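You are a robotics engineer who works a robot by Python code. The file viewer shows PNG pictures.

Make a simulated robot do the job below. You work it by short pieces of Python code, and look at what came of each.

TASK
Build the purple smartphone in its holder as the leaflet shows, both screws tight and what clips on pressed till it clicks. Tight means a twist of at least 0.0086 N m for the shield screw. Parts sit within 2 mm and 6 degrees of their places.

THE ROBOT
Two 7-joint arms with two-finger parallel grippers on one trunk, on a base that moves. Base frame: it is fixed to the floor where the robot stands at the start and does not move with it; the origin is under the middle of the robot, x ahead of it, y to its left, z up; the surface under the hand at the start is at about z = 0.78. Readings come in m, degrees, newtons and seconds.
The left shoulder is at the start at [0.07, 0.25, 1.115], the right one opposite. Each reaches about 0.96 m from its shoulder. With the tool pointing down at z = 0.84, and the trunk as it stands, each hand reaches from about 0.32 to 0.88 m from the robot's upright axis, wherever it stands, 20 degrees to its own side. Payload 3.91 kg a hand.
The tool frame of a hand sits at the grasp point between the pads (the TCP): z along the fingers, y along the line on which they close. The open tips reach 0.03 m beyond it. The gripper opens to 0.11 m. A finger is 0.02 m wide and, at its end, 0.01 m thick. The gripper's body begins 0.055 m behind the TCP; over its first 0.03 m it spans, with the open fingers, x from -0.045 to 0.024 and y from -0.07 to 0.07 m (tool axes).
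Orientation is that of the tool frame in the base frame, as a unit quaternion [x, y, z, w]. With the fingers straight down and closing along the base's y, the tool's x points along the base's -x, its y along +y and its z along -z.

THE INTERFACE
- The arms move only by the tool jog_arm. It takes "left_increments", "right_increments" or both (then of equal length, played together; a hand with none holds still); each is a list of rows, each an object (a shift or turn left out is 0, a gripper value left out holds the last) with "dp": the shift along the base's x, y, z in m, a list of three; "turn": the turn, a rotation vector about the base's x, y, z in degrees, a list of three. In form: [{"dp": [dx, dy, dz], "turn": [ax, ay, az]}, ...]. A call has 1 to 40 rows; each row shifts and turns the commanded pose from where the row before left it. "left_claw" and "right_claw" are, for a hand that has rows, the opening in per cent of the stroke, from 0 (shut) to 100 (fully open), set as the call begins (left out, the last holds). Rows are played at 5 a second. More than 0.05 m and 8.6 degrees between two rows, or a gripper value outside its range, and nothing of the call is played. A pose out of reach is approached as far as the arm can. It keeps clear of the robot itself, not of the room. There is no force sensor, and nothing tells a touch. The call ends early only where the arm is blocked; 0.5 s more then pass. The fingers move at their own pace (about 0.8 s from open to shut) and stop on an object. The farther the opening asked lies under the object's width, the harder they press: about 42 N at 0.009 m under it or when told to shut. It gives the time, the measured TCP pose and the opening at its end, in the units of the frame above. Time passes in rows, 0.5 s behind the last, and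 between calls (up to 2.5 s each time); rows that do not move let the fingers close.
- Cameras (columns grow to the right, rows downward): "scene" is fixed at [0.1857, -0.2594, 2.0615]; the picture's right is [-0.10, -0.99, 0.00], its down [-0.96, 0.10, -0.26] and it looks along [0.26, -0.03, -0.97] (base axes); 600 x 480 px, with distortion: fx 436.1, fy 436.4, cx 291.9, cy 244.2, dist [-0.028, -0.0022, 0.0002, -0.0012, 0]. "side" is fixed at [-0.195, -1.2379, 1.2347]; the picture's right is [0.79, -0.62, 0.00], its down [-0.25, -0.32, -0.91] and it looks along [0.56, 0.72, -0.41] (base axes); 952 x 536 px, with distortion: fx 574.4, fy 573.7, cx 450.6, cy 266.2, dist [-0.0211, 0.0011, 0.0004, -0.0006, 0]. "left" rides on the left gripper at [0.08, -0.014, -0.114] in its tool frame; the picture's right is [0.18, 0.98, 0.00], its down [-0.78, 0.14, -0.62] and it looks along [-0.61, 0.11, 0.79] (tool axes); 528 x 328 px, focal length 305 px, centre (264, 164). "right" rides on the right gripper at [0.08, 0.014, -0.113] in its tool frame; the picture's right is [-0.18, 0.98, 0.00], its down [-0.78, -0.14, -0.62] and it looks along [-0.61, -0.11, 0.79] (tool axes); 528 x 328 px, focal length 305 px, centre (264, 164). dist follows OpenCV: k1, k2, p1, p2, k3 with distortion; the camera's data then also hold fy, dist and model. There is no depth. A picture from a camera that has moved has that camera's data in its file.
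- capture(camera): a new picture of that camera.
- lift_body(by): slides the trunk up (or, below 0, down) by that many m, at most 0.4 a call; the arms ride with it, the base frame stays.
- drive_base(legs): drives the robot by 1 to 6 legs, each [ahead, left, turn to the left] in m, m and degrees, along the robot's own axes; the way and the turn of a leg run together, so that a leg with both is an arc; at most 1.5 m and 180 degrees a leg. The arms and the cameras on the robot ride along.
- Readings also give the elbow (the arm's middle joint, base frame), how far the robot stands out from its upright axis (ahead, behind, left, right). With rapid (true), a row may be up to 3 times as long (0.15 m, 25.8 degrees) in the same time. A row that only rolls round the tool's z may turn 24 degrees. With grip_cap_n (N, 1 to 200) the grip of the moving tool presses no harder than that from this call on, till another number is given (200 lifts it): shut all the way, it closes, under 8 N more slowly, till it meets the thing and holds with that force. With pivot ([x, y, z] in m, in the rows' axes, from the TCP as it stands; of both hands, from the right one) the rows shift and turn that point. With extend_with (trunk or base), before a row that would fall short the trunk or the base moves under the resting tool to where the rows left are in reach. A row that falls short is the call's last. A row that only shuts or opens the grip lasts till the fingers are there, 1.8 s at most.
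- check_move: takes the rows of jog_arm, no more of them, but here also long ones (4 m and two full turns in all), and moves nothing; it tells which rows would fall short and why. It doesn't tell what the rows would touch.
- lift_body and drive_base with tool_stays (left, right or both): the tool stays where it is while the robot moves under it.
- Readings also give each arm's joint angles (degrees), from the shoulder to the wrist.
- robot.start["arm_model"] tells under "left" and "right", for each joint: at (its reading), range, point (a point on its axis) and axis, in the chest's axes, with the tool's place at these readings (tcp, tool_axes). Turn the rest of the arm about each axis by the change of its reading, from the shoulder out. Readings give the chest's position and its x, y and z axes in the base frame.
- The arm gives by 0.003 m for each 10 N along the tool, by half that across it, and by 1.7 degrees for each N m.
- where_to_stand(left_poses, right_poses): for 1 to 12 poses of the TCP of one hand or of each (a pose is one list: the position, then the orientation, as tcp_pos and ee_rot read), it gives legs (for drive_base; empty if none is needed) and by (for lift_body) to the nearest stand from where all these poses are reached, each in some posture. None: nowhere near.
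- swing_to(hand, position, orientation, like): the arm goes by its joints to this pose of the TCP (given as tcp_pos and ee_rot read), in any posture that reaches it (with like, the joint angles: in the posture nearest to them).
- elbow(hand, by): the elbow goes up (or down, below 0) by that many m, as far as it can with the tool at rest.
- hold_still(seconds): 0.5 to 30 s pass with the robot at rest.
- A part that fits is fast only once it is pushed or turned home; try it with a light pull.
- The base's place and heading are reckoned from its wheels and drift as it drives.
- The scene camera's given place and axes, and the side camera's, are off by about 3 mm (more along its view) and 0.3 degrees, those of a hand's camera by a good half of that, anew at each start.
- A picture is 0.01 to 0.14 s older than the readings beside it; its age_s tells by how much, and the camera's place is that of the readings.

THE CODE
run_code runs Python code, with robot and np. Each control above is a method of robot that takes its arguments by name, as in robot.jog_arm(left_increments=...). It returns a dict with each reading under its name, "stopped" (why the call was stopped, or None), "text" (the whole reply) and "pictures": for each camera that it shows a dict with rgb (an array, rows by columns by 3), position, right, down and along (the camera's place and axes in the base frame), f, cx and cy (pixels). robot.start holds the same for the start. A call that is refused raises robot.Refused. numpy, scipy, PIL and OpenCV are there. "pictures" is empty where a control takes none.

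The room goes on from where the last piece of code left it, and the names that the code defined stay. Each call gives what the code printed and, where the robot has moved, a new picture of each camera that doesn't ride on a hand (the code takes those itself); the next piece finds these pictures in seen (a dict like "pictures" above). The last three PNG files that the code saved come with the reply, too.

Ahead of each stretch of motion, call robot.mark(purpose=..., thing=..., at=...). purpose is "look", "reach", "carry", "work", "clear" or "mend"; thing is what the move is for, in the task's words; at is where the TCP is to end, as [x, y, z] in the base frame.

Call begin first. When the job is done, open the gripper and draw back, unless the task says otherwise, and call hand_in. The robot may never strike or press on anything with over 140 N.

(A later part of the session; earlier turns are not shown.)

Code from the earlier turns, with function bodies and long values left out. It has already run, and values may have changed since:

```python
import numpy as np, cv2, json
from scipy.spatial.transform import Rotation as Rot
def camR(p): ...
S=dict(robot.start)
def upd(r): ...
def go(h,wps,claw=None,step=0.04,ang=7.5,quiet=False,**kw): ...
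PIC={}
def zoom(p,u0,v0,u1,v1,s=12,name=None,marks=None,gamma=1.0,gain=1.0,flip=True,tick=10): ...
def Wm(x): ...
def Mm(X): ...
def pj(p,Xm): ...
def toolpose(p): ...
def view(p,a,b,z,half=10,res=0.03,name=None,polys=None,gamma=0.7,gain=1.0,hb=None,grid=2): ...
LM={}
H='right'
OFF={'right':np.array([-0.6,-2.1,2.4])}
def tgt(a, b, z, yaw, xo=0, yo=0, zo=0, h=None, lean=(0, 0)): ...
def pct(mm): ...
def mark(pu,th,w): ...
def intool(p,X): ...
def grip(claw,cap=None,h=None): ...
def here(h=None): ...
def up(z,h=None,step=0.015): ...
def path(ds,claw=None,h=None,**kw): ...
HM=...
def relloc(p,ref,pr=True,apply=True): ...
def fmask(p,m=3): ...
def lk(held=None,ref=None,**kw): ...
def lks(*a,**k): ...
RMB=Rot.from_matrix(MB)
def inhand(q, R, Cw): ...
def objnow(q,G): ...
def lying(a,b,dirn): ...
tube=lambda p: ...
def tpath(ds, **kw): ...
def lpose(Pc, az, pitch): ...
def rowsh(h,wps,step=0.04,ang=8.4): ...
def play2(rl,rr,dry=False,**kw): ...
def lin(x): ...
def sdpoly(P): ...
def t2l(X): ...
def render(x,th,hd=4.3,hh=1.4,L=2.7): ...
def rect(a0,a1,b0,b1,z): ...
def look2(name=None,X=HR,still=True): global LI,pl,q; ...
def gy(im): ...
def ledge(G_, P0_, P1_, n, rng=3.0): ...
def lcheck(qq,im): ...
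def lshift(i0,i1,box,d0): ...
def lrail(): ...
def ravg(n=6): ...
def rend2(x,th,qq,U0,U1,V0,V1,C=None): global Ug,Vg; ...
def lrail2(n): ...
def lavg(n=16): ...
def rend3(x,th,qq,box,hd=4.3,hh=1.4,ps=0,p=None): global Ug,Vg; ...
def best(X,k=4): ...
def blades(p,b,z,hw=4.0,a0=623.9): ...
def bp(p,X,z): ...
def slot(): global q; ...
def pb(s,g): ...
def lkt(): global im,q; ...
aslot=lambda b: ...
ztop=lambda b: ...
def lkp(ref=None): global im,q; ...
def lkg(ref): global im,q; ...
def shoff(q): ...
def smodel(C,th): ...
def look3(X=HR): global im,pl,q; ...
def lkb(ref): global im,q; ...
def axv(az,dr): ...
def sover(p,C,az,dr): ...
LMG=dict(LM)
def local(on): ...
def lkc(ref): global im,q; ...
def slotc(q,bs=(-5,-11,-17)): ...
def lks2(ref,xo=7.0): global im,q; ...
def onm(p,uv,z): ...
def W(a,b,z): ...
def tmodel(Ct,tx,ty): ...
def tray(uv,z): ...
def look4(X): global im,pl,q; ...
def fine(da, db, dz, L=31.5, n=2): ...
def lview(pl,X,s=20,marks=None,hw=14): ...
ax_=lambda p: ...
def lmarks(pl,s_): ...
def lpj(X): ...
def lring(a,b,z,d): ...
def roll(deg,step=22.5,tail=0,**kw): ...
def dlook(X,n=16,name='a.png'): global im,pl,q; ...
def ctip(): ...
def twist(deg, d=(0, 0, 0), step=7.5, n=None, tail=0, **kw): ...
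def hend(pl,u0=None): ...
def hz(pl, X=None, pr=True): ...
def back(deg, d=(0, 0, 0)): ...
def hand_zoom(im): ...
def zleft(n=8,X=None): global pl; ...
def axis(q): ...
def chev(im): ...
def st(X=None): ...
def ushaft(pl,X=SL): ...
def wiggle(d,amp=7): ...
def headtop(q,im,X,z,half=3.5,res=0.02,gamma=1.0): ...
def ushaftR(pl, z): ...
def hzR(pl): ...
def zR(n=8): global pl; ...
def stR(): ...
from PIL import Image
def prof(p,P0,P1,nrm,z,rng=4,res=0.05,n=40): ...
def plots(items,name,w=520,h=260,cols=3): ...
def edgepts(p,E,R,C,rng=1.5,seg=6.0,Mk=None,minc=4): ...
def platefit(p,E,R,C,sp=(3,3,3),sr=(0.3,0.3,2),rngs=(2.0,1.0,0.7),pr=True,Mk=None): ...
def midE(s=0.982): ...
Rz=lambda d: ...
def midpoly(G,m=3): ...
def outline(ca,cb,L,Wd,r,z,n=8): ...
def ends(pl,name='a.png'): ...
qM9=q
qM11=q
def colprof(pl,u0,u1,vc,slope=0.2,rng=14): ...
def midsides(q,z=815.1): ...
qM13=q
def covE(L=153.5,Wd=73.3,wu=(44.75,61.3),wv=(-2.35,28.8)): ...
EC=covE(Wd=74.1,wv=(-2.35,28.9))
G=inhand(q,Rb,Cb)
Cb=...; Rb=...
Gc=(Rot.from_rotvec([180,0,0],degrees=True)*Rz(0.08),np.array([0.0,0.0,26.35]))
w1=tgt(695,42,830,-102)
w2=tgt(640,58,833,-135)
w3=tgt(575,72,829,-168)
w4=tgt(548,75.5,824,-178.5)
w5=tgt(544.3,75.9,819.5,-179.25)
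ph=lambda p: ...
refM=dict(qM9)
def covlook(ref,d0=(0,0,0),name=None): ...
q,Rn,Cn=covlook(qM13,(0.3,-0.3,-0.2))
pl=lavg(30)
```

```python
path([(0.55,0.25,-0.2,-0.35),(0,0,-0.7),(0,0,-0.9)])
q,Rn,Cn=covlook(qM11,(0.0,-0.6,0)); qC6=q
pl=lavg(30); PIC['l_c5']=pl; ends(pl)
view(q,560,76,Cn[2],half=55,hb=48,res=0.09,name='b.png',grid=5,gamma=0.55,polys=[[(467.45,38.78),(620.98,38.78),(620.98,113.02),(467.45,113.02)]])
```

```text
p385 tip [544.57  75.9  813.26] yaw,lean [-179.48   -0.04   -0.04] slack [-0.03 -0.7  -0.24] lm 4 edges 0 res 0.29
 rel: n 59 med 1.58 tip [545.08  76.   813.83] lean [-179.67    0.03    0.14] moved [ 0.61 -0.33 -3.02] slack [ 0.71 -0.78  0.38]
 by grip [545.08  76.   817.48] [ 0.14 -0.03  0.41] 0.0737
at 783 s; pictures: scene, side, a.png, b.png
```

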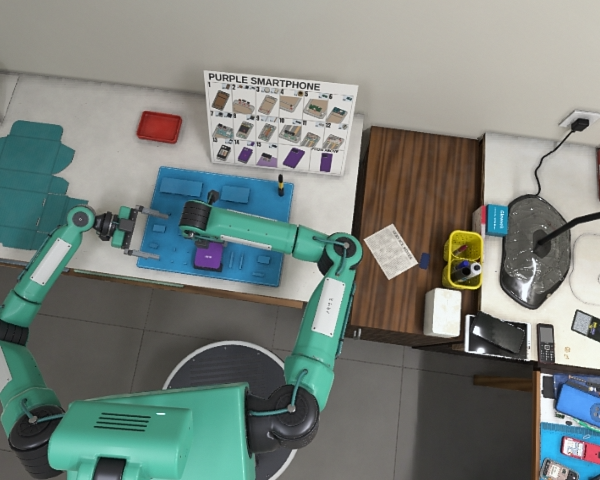

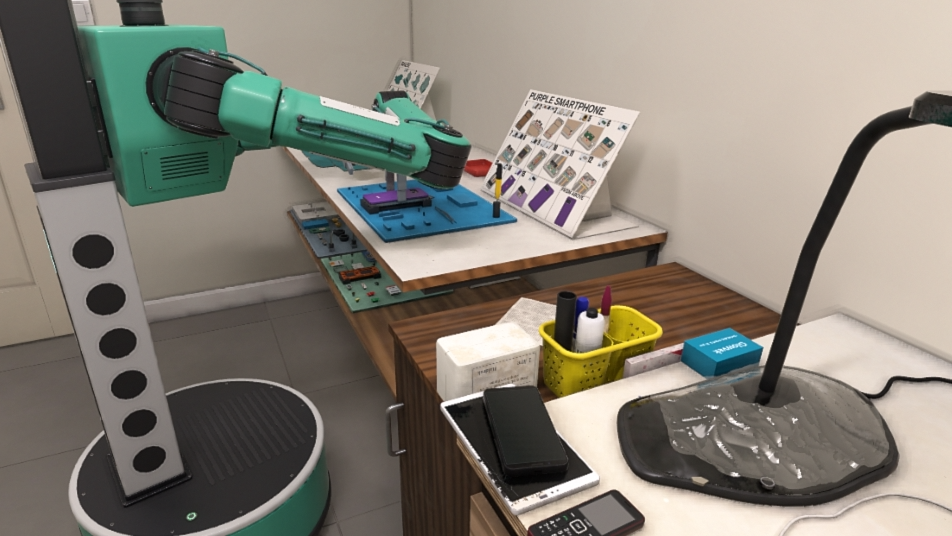

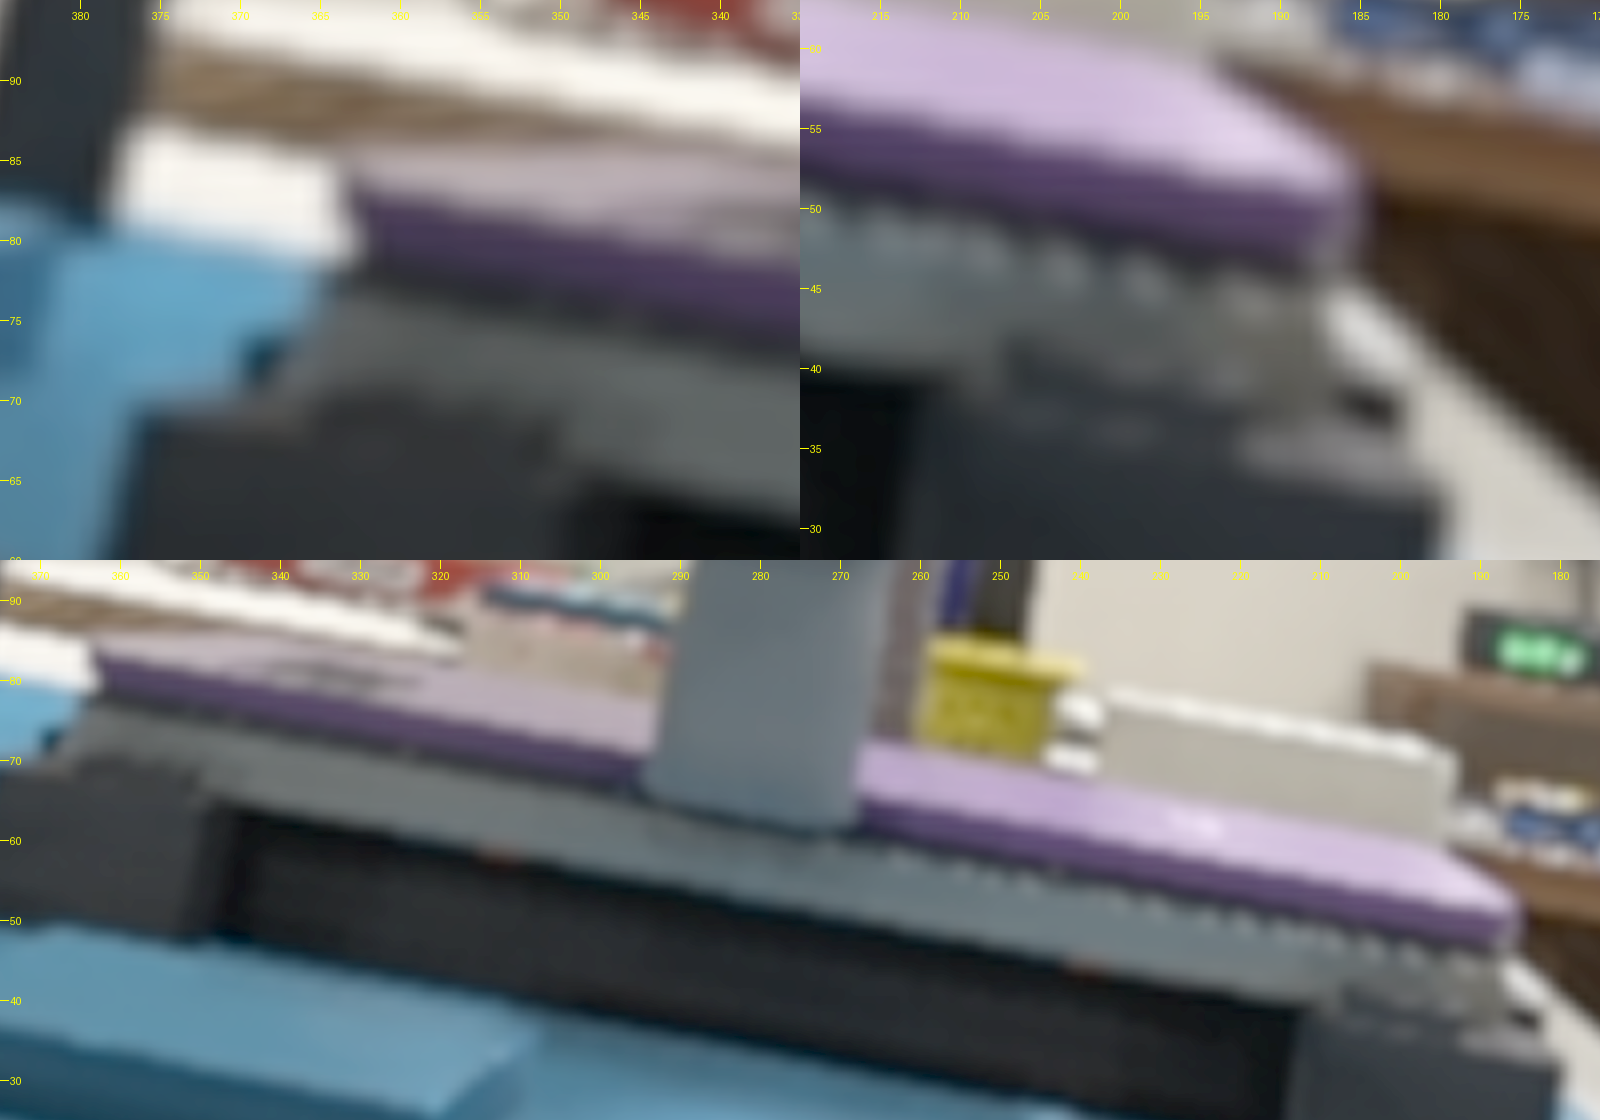

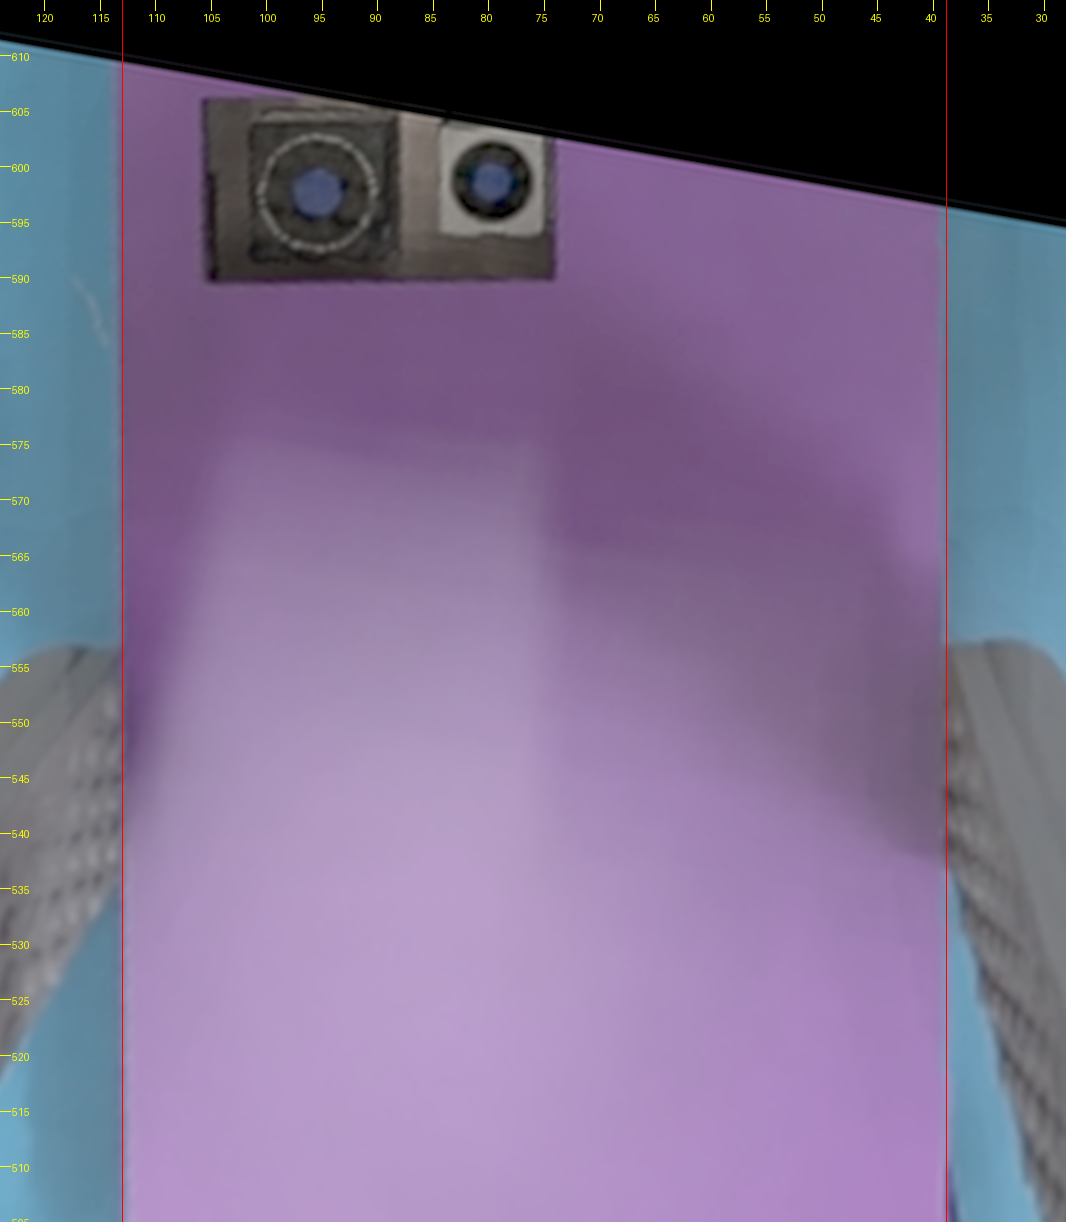

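```python
mark('work','back cover',up(here()[2]-4))
path([(0,0,-1.3),(0,0,-1.3),(0,0,-1.3)])
q,Rn,Cn=covlook(qM11,(0.0,-0.6,2.5)); qC7=q
Rb,Cb=platefit(q,EC,Rn,Cn,rngs=(1.0,0.7)); print(intool(q,Cb).round(2))
pl=lavg(30); PIC['l_c6']=pl; ends(pl)
def sideplots(names,name='c.png'):
    it=[]
    for (u0,u1,vc) in [(305,325,68),(215,230,50)]:
        s,_=colprof(PIC[names[0]],u0,u1,vc); it.append((f'u{u0}-{u1} RGB='+','.join(names),s,np.stack([colprof(PIC[n],u0,u1,vc)[1] for n in names],1)))
    plots(it,name,w=800,h=450,cols=2)
sideplots(['l_mid6','l_c5','l_c6'])
```

```text
p386 tip [544.49  76.   812.39] yaw,lean [-179.45   -0.05   -0.06] slack [-0.11 -0.6   2.79] lm 4 edges 0 res 0.24
 rel: n 58 med 2.1 tip [544.98  76.11 812.84] lean [-179.68    0.09    0.1 ] moved [ 0.52 -0.23 -4.02] slack [ 0.62 -0.68  3.28]
 by grip [544.98  76.1  816.49] [ 0.1  -0.09  0.4 ] 0.0736
 plate centre [544.83  76.08 816.36] rot [ 0.04 -0.17  0.42] sd [0.06 0.05 0.13 0.28 0.14 0.05] n 29
    {'L': -0.01, 'R': -0.01, 'wB': 0.0, 'wL': -0.5, 'wR': -0.05}
[-0.14  0.02 26.48]
at 784 s; pictures: scene, side, a.png, c.png
```

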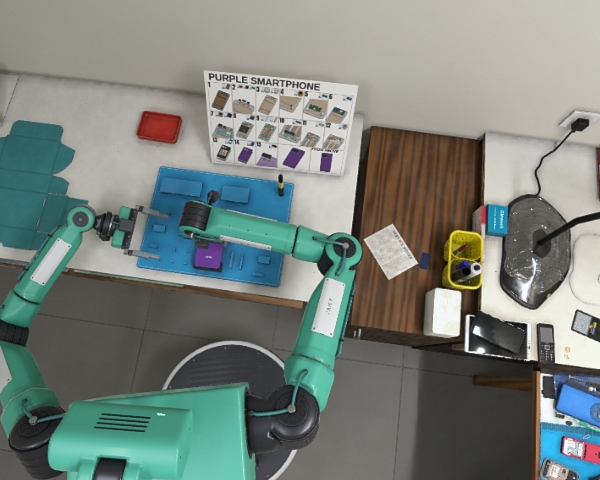

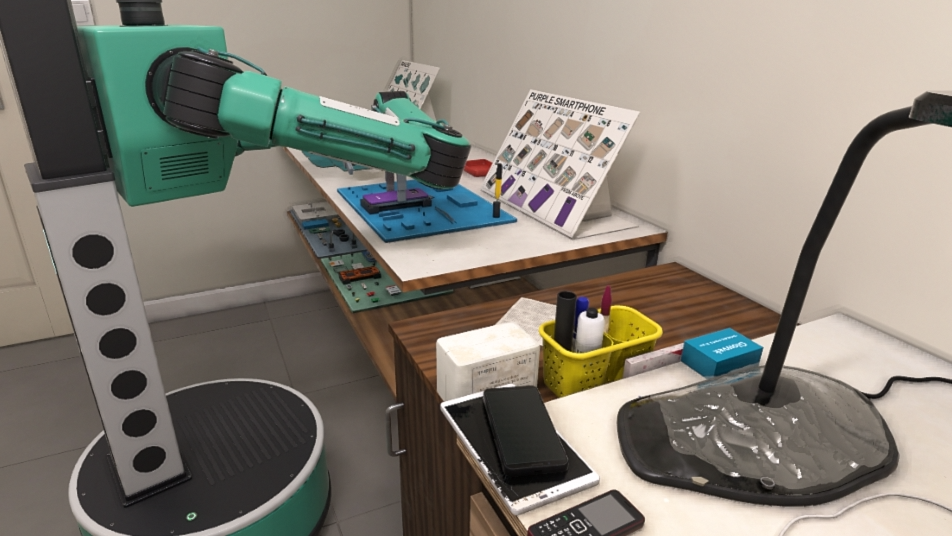

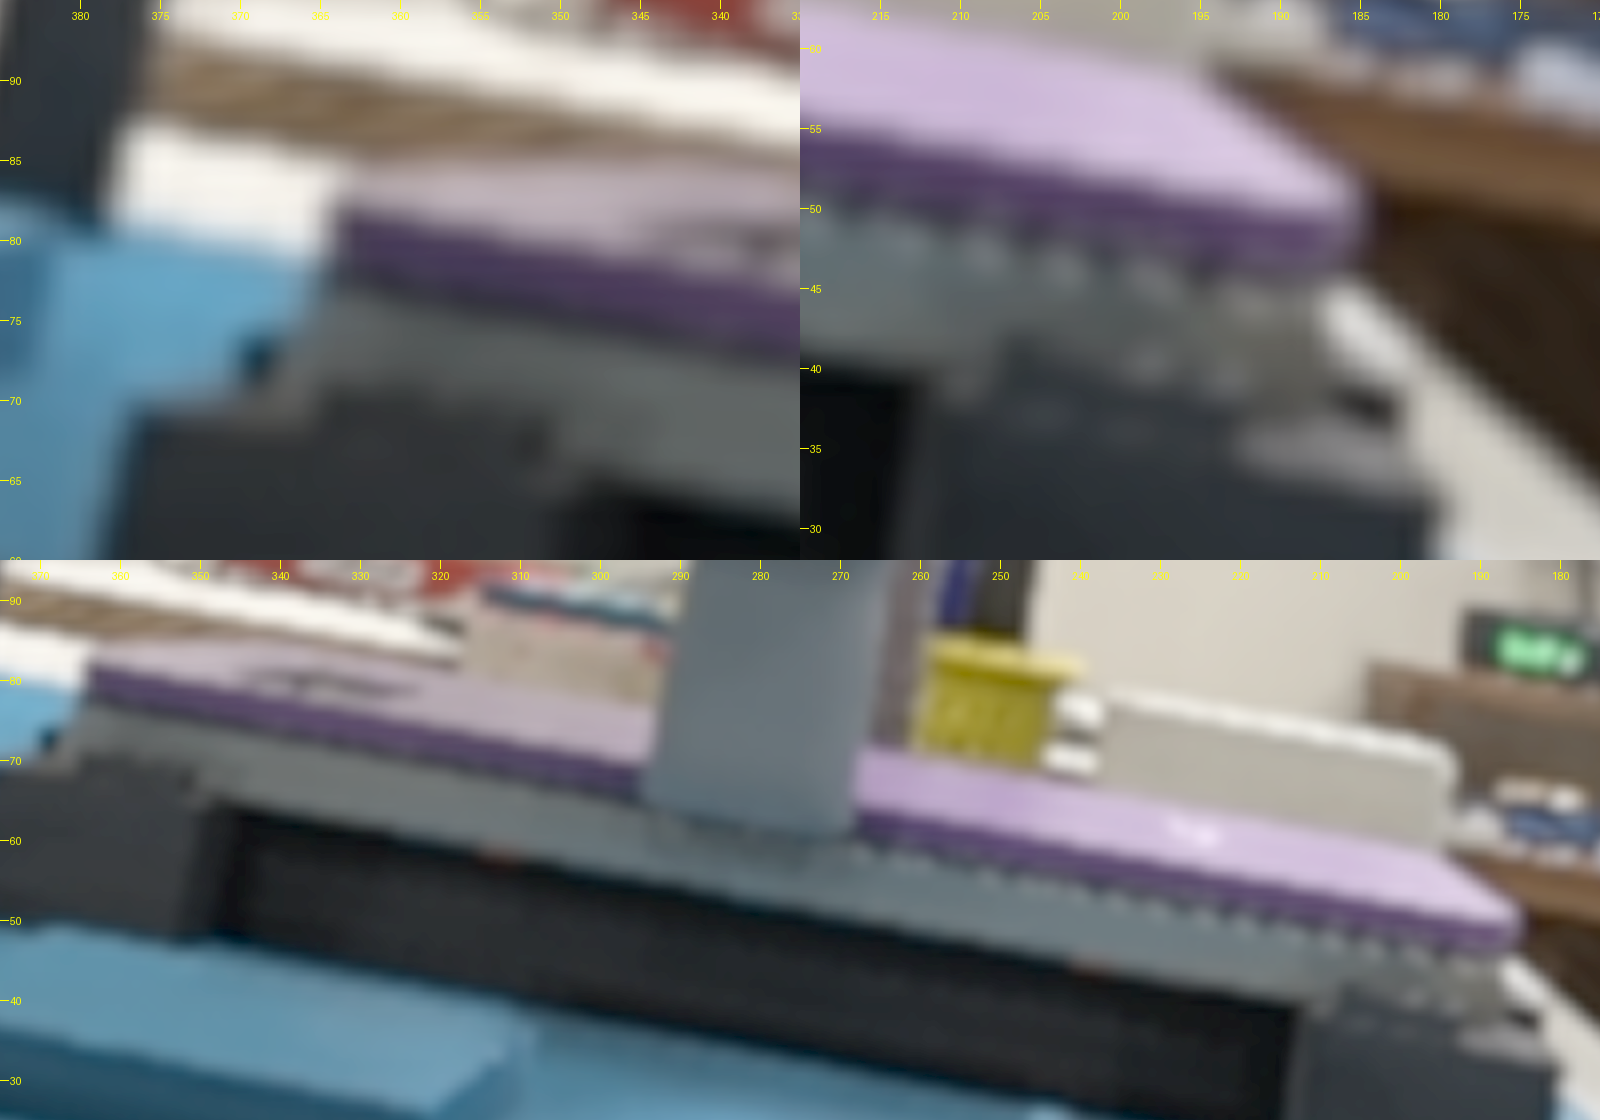

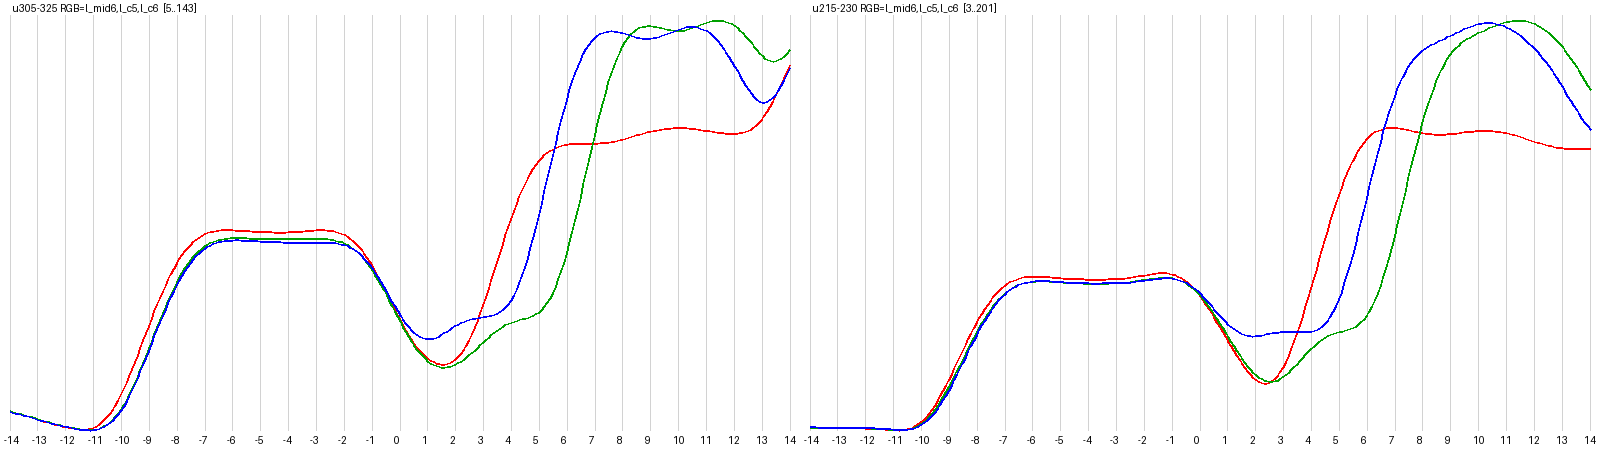

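```python
path([(0,0,1.6),(0,0,1.2)],claw=pct(79),grip_cap_n=30)
path([(0,0,3.0),(-0.2,0,3.2)])
path([(0,0,0),(0,0,0)],claw=pct(40))
q,Rn,Cn=covlook(qM11,(0.0,-0.6,0)); qC8=q
Rb,Cb=platefit(q,EC,Rb,Cb,rngs=(1.0,0.7))
pl=lavg(30); PIC['l_c7']=pl; ends(pl)
sideplots(['l_mid6','l_c6','l_c7'])
```

```text
p387 tip [544.39  75.77 817.96] yaw,lean [-179.38   -0.01   -0.02] slack [-0.01 -0.83 -0.64] lm 3 edges 0 res 0.14
 rel: n 62 med 1.18 tip [544.76  75.83 818.78] lean [-179.6     0.2     0.25] moved [ 0.3  -0.51  1.92] slack [ 0.6  -0.96  0.22]
 by grip [544.75  75.81 822.43] [ 0.25 -0.2   0.48] 0.0398
 plate centre [544.71  76.21 816.09] rot [ 0.03 -0.2   0.24] sd [0.06 0.07 0.19 0.28 0.25 0.11] n 22
    {'L': -0.02, 'R': -0.01, 'wB': 0.01, 'wL': -0.51, 'wR': -0.09}
at 787 s; pictures: scene, side, a.png, c.png
```

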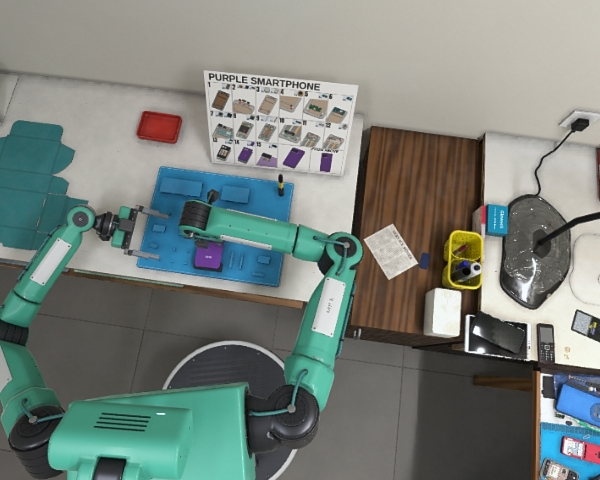

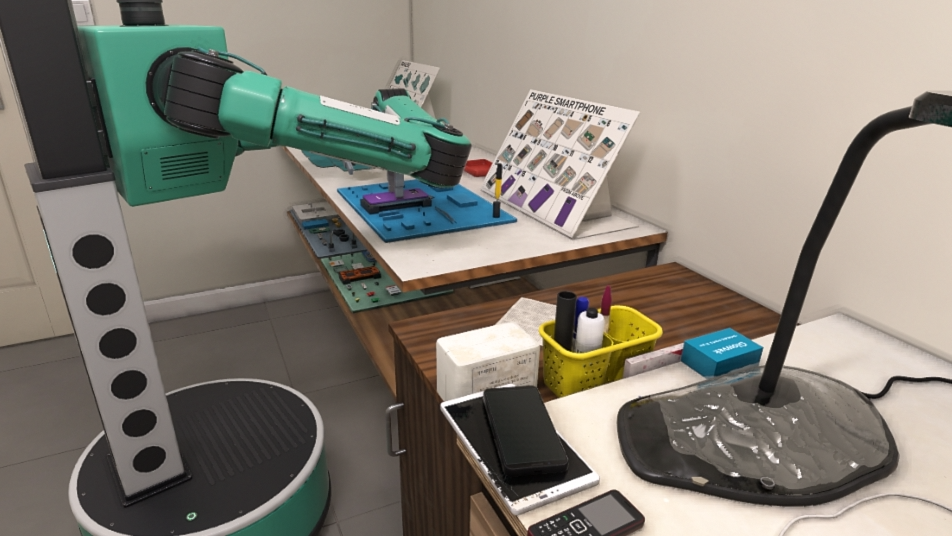

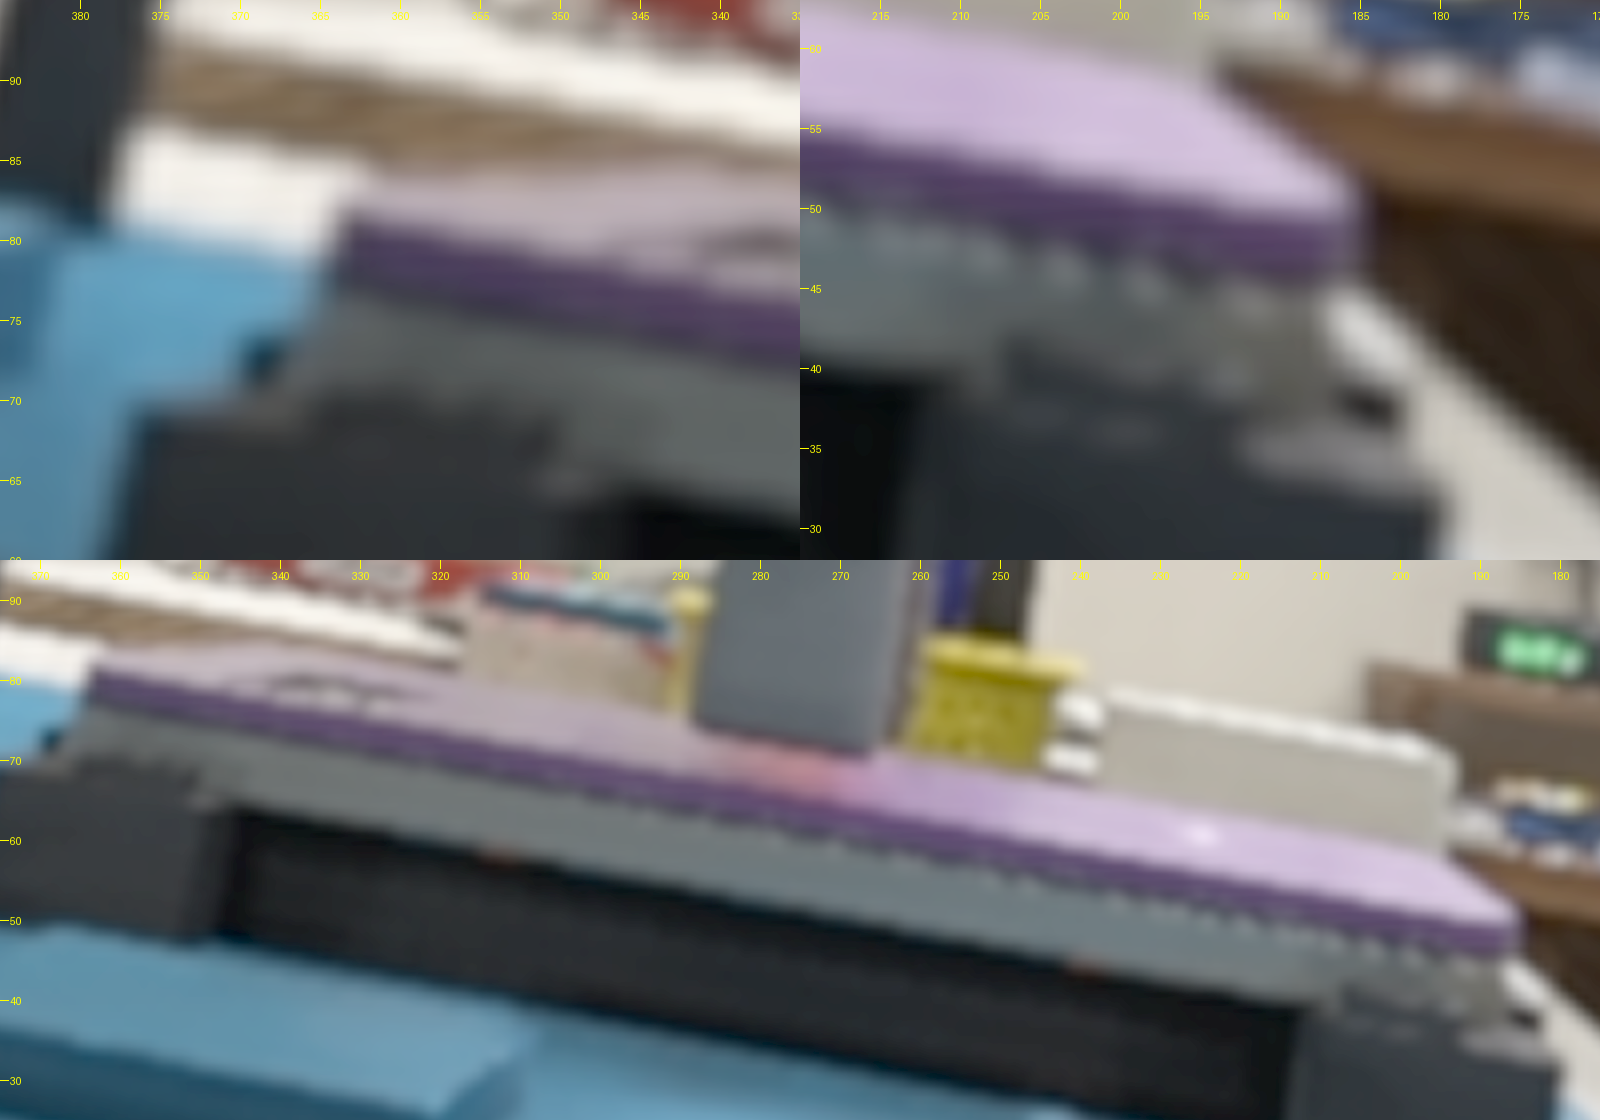

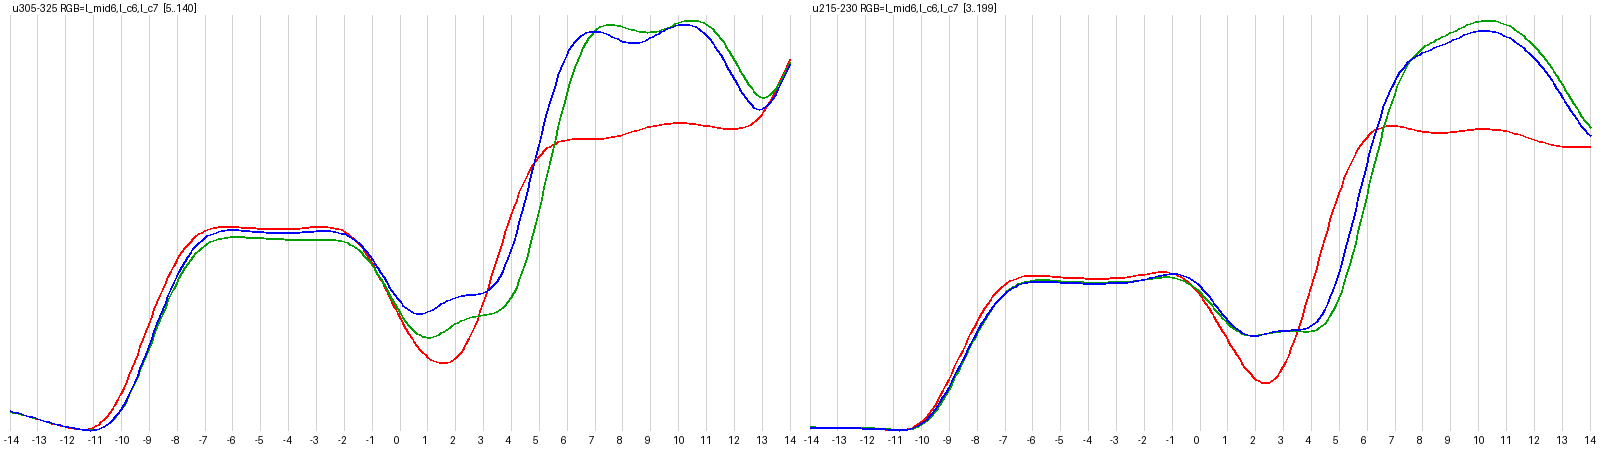

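```python
path([(0,0,-2.6),(0,0,-2.0),(0,0,-2.0),(0,0,-1.8),(0,0,-1.6)])
q=lks(fe=False,sp=1.5,d0=(0,-0.6,6.5)); q['rgb']=ravg(12); qC9=q
r=dict(qM13); r['held']=ph(r); q['held']=ph(q); relloc(q,r)
Rb,Cb=platefit(q,EC,Rb,Cb,rngs=(1.0,0.7))
pl=lavg(30); PIC['l_c8']=pl; ends(pl)
sideplots(['l_c6','l_c7','l_c8'])
view(q,560,76,Cb[2],half=55,hb=48,res=0.09,name='b.png',grid=5,gamma=0.55,polys=[[(467.45,38.78),(620.98,38.78),(620.98,113.02),(467.45,113.02)]])
```

```text
p388 tip [544.27  76.28 815.34] yaw,lean [-179.43   -0.02   -0.04] slack [-0.13 -0.32  6.74] lm 3 edges 0 res 0.05
 rel: n 56 med 1.15 tip [544.49  76.4  815.63] lean [-179.62    0.08    0.06] moved [-0.98 -0.04  0.9 ] slack [-0.68 -0.49 -0.8 ]
 plate centre [544.57  76.22 815.59] rot [-0.06 -0.13  0.28] sd [0.07 0.08 0.2  0.29 0.26 0.12] n 22
    {'L': -0.04, 'R': -0.0, 'wB': -0.02, 'wL': -0.51, 'wR': -0.05}
at 789 s; pictures: scene, side, a.png, c.png, b.png
```

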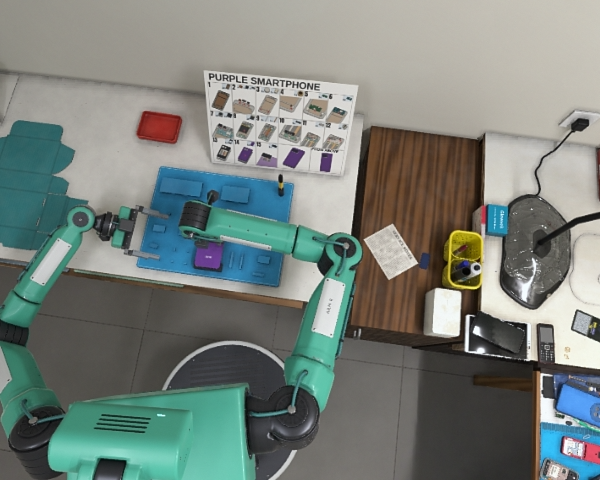

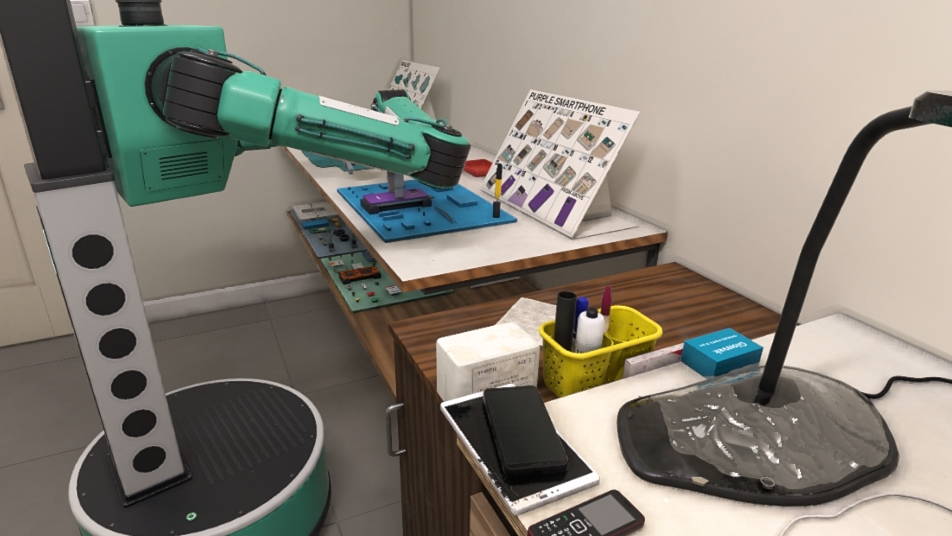

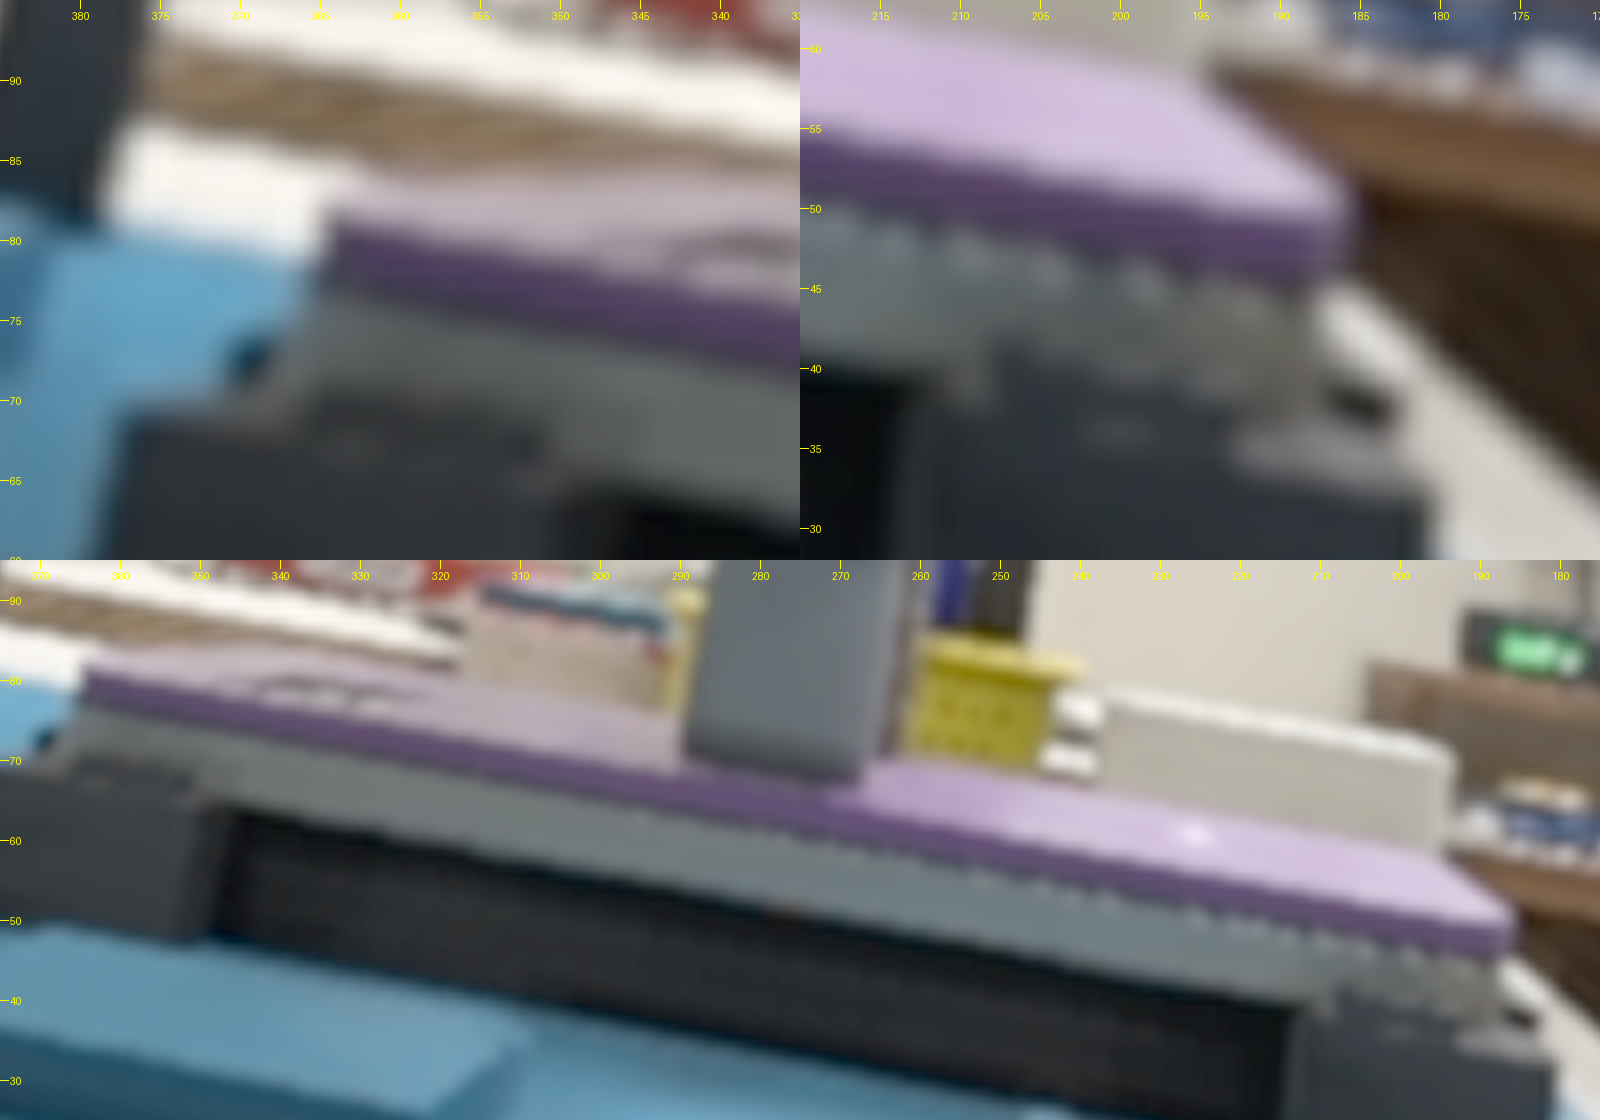

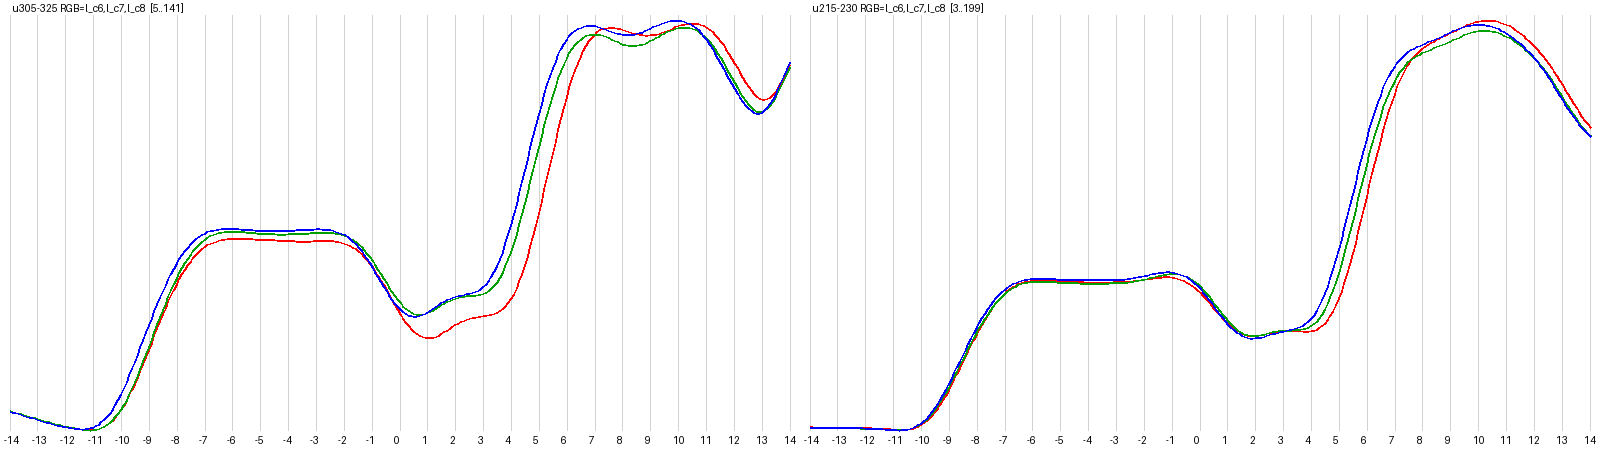

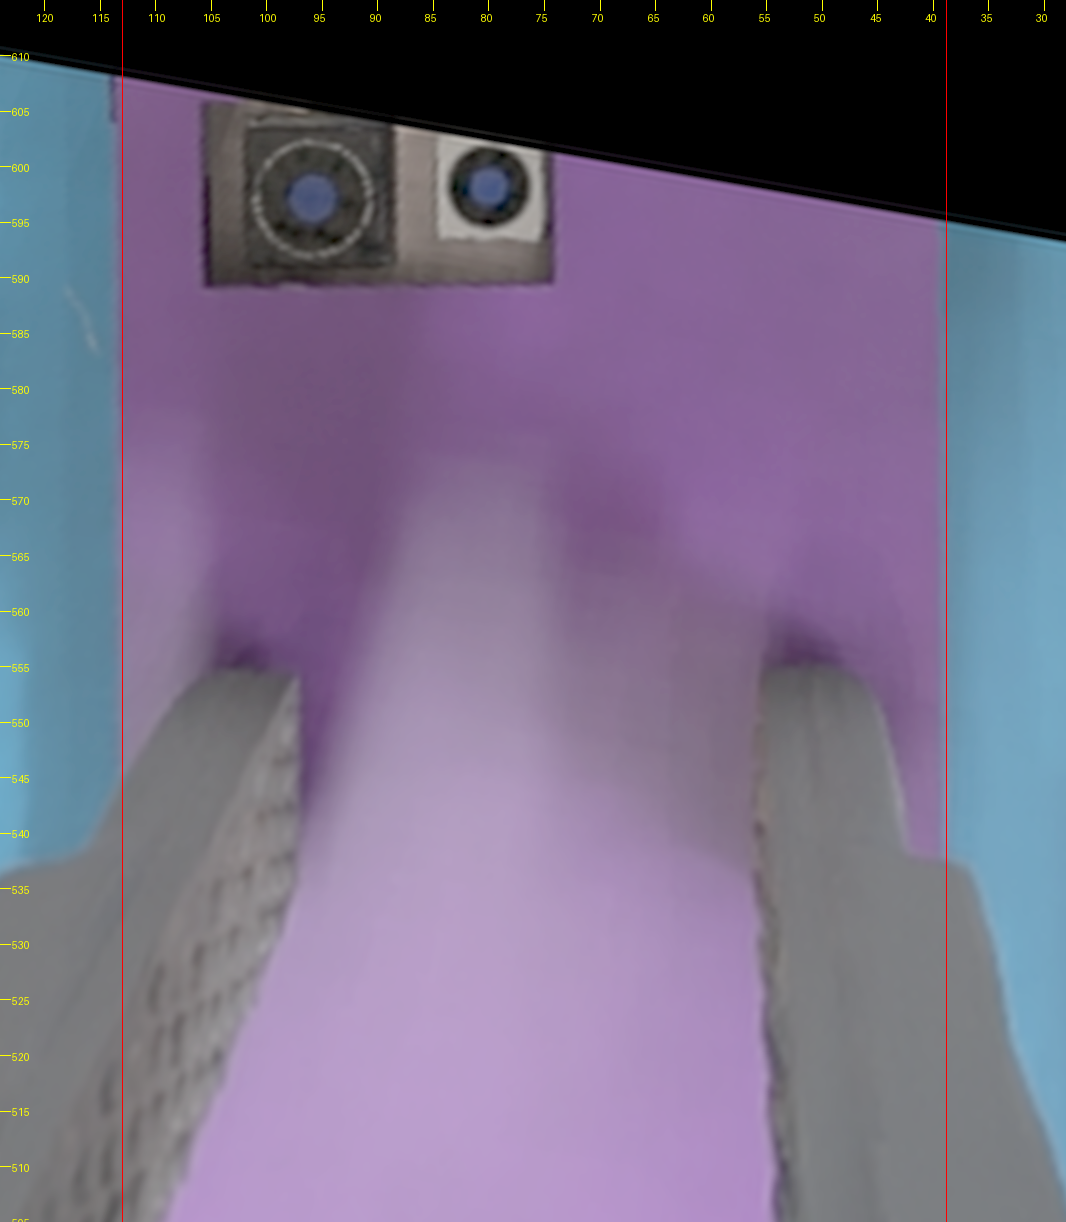

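```python
cand=[]
for n,p in PIC.items():
    if n=='tmp' or 'position' not in p or 'gap' not in p or p.get('hand')!='right' or len(p.get('lo',[]))<3: continue
    try:
        Mk=fmask(p,1); ok=[]
        for X in [(628,120,790.8),(648,128,790.8),(660,95,790.8),(640,86,790.8),(644,108,790.8)]:
            Xc=(Wm(np.array(X))-p['position'])@camR(p); uv=pj(p,np.array(X))
            ok.append(int(Xc[2]>0 and 1<uv[0]<526 and 1<uv[1]<326 and not Mk[int(uv[1]),int(uv[0])]))
        if sum(ok)>=5: cand.append((np.linalg.norm(Mm(p['position'])-[644,108,791]).round(0),n,Mm(p['position']).round(0).tolist(),len(p.get('lo',[]))))
    except Exception as e: pass
cand.sort()
for c in cand[:60:2]: print(c)
print(len(cand))
```

```text
(np.float64(171.0), 's7', [687.0, 75.0, 953.0], 5)
(np.float64(172.0), 's11', [686.0, 75.0, 954.0], 5)
(np.float64(174.0), 's4', [686.0, 74.0, 956.0], 5)
(np.float64(175.0), 'p10', [689.0, 59.0, 954.0], 6)
(np.float64(175.0), 'p8', [689.0, 60.0, 954.0], 5)
(np.float64(176.0), 'p1', [689.0, 61.0, 955.0], 6)
(np.float64(176.0), 'p3', [689.0, 59.0, 954.0], 6)
(np.float64(176.0), 'p5', [689.0, 60.0, 954.0], 6)
(np.float64(176.0), 'p7', [689.0, 60.0, 954.0], 6)
(np.float64(177.0), 'e3', [690.0, 60.0, 955.0], 6)
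(np.float64(197.0), 'p16', [539.0, 77.0, 955.0], 8)
(np.float64(197.0), 'p18', [540.0, 77.0, 956.0], 8)
(np.float64(199.0), 'p14', [540.0, 76.0, 958.0], 8)
(np.float64(203.0), 'p144', [551.0, 183.0, 955.0], 9)
(np.float64(210.0), 'p142', [549.0, 191.0, 959.0], 5)
(np.float64(211.0), 'e2', [736.0, -18.0, 933.0], 3)
(np.float64(238.0), 'p312', [612.0, 25.0, 1012.0], 21)
(np.float64(239.0), 'p309', [612.0, 24.0, 1012.0], 21)
(np.float64(242.0), 'p316', [612.0, 24.0, 1016.0], 21)
(np.float64(246.0), 'p329', [575.0, 23.0, 1011.0], 16)
(np.float64(247.0), 'p330', [573.0, 25.0, 1012.0], 15)
(np.float64(248.0), 'p331', [575.0, 15.0, 1010.0], 3)
(np.float64(251.0), 'p304', [552.0, 163.0, 1018.0], 10)
(np.float64(251.0), 'p338', [528.0, 91.0, 1013.0], 12)
(np.float64(254.0), 'p335', [528.0, 92.0, 1016.0], 12)
(np.float64(260.0), 'p339', [619.0, -27.0, 1012.0], 13)
(np.float64(346.0), 'p295', [811.0, -122.0, 988.0], 4)
(np.float64(346.0), 'p297', [813.0, -121.0, 988.0], 4)
(np.float64(347.0), 'p177', [814.0, -120.0, 989.0], 3)
(np.float64(364.0), 'p361', [813.0, -115.0, 1023.0], 3)
63
at 789 s; pictures: none, as the robot has not moved
```

```python
ims=[view(PIC[n],644,108,790.8,half=26,hb=26,res=0.09,grid=5,gamma=0.55) for n in ['s7','p1','p16','p144','p312','e2']]
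ims=[np.array(i) for i in ims]
Image.fromarray(np.vstack([np.hstack(ims[:3]),np.hstack(ims[3:])])).save('a.png')
zoom(PIC['l_c0'],370,45,425,70,s=24,name='b.png',gamma=0.6,tick=5)
```

```text
at 789 s; pictures: a.png, b.png
```

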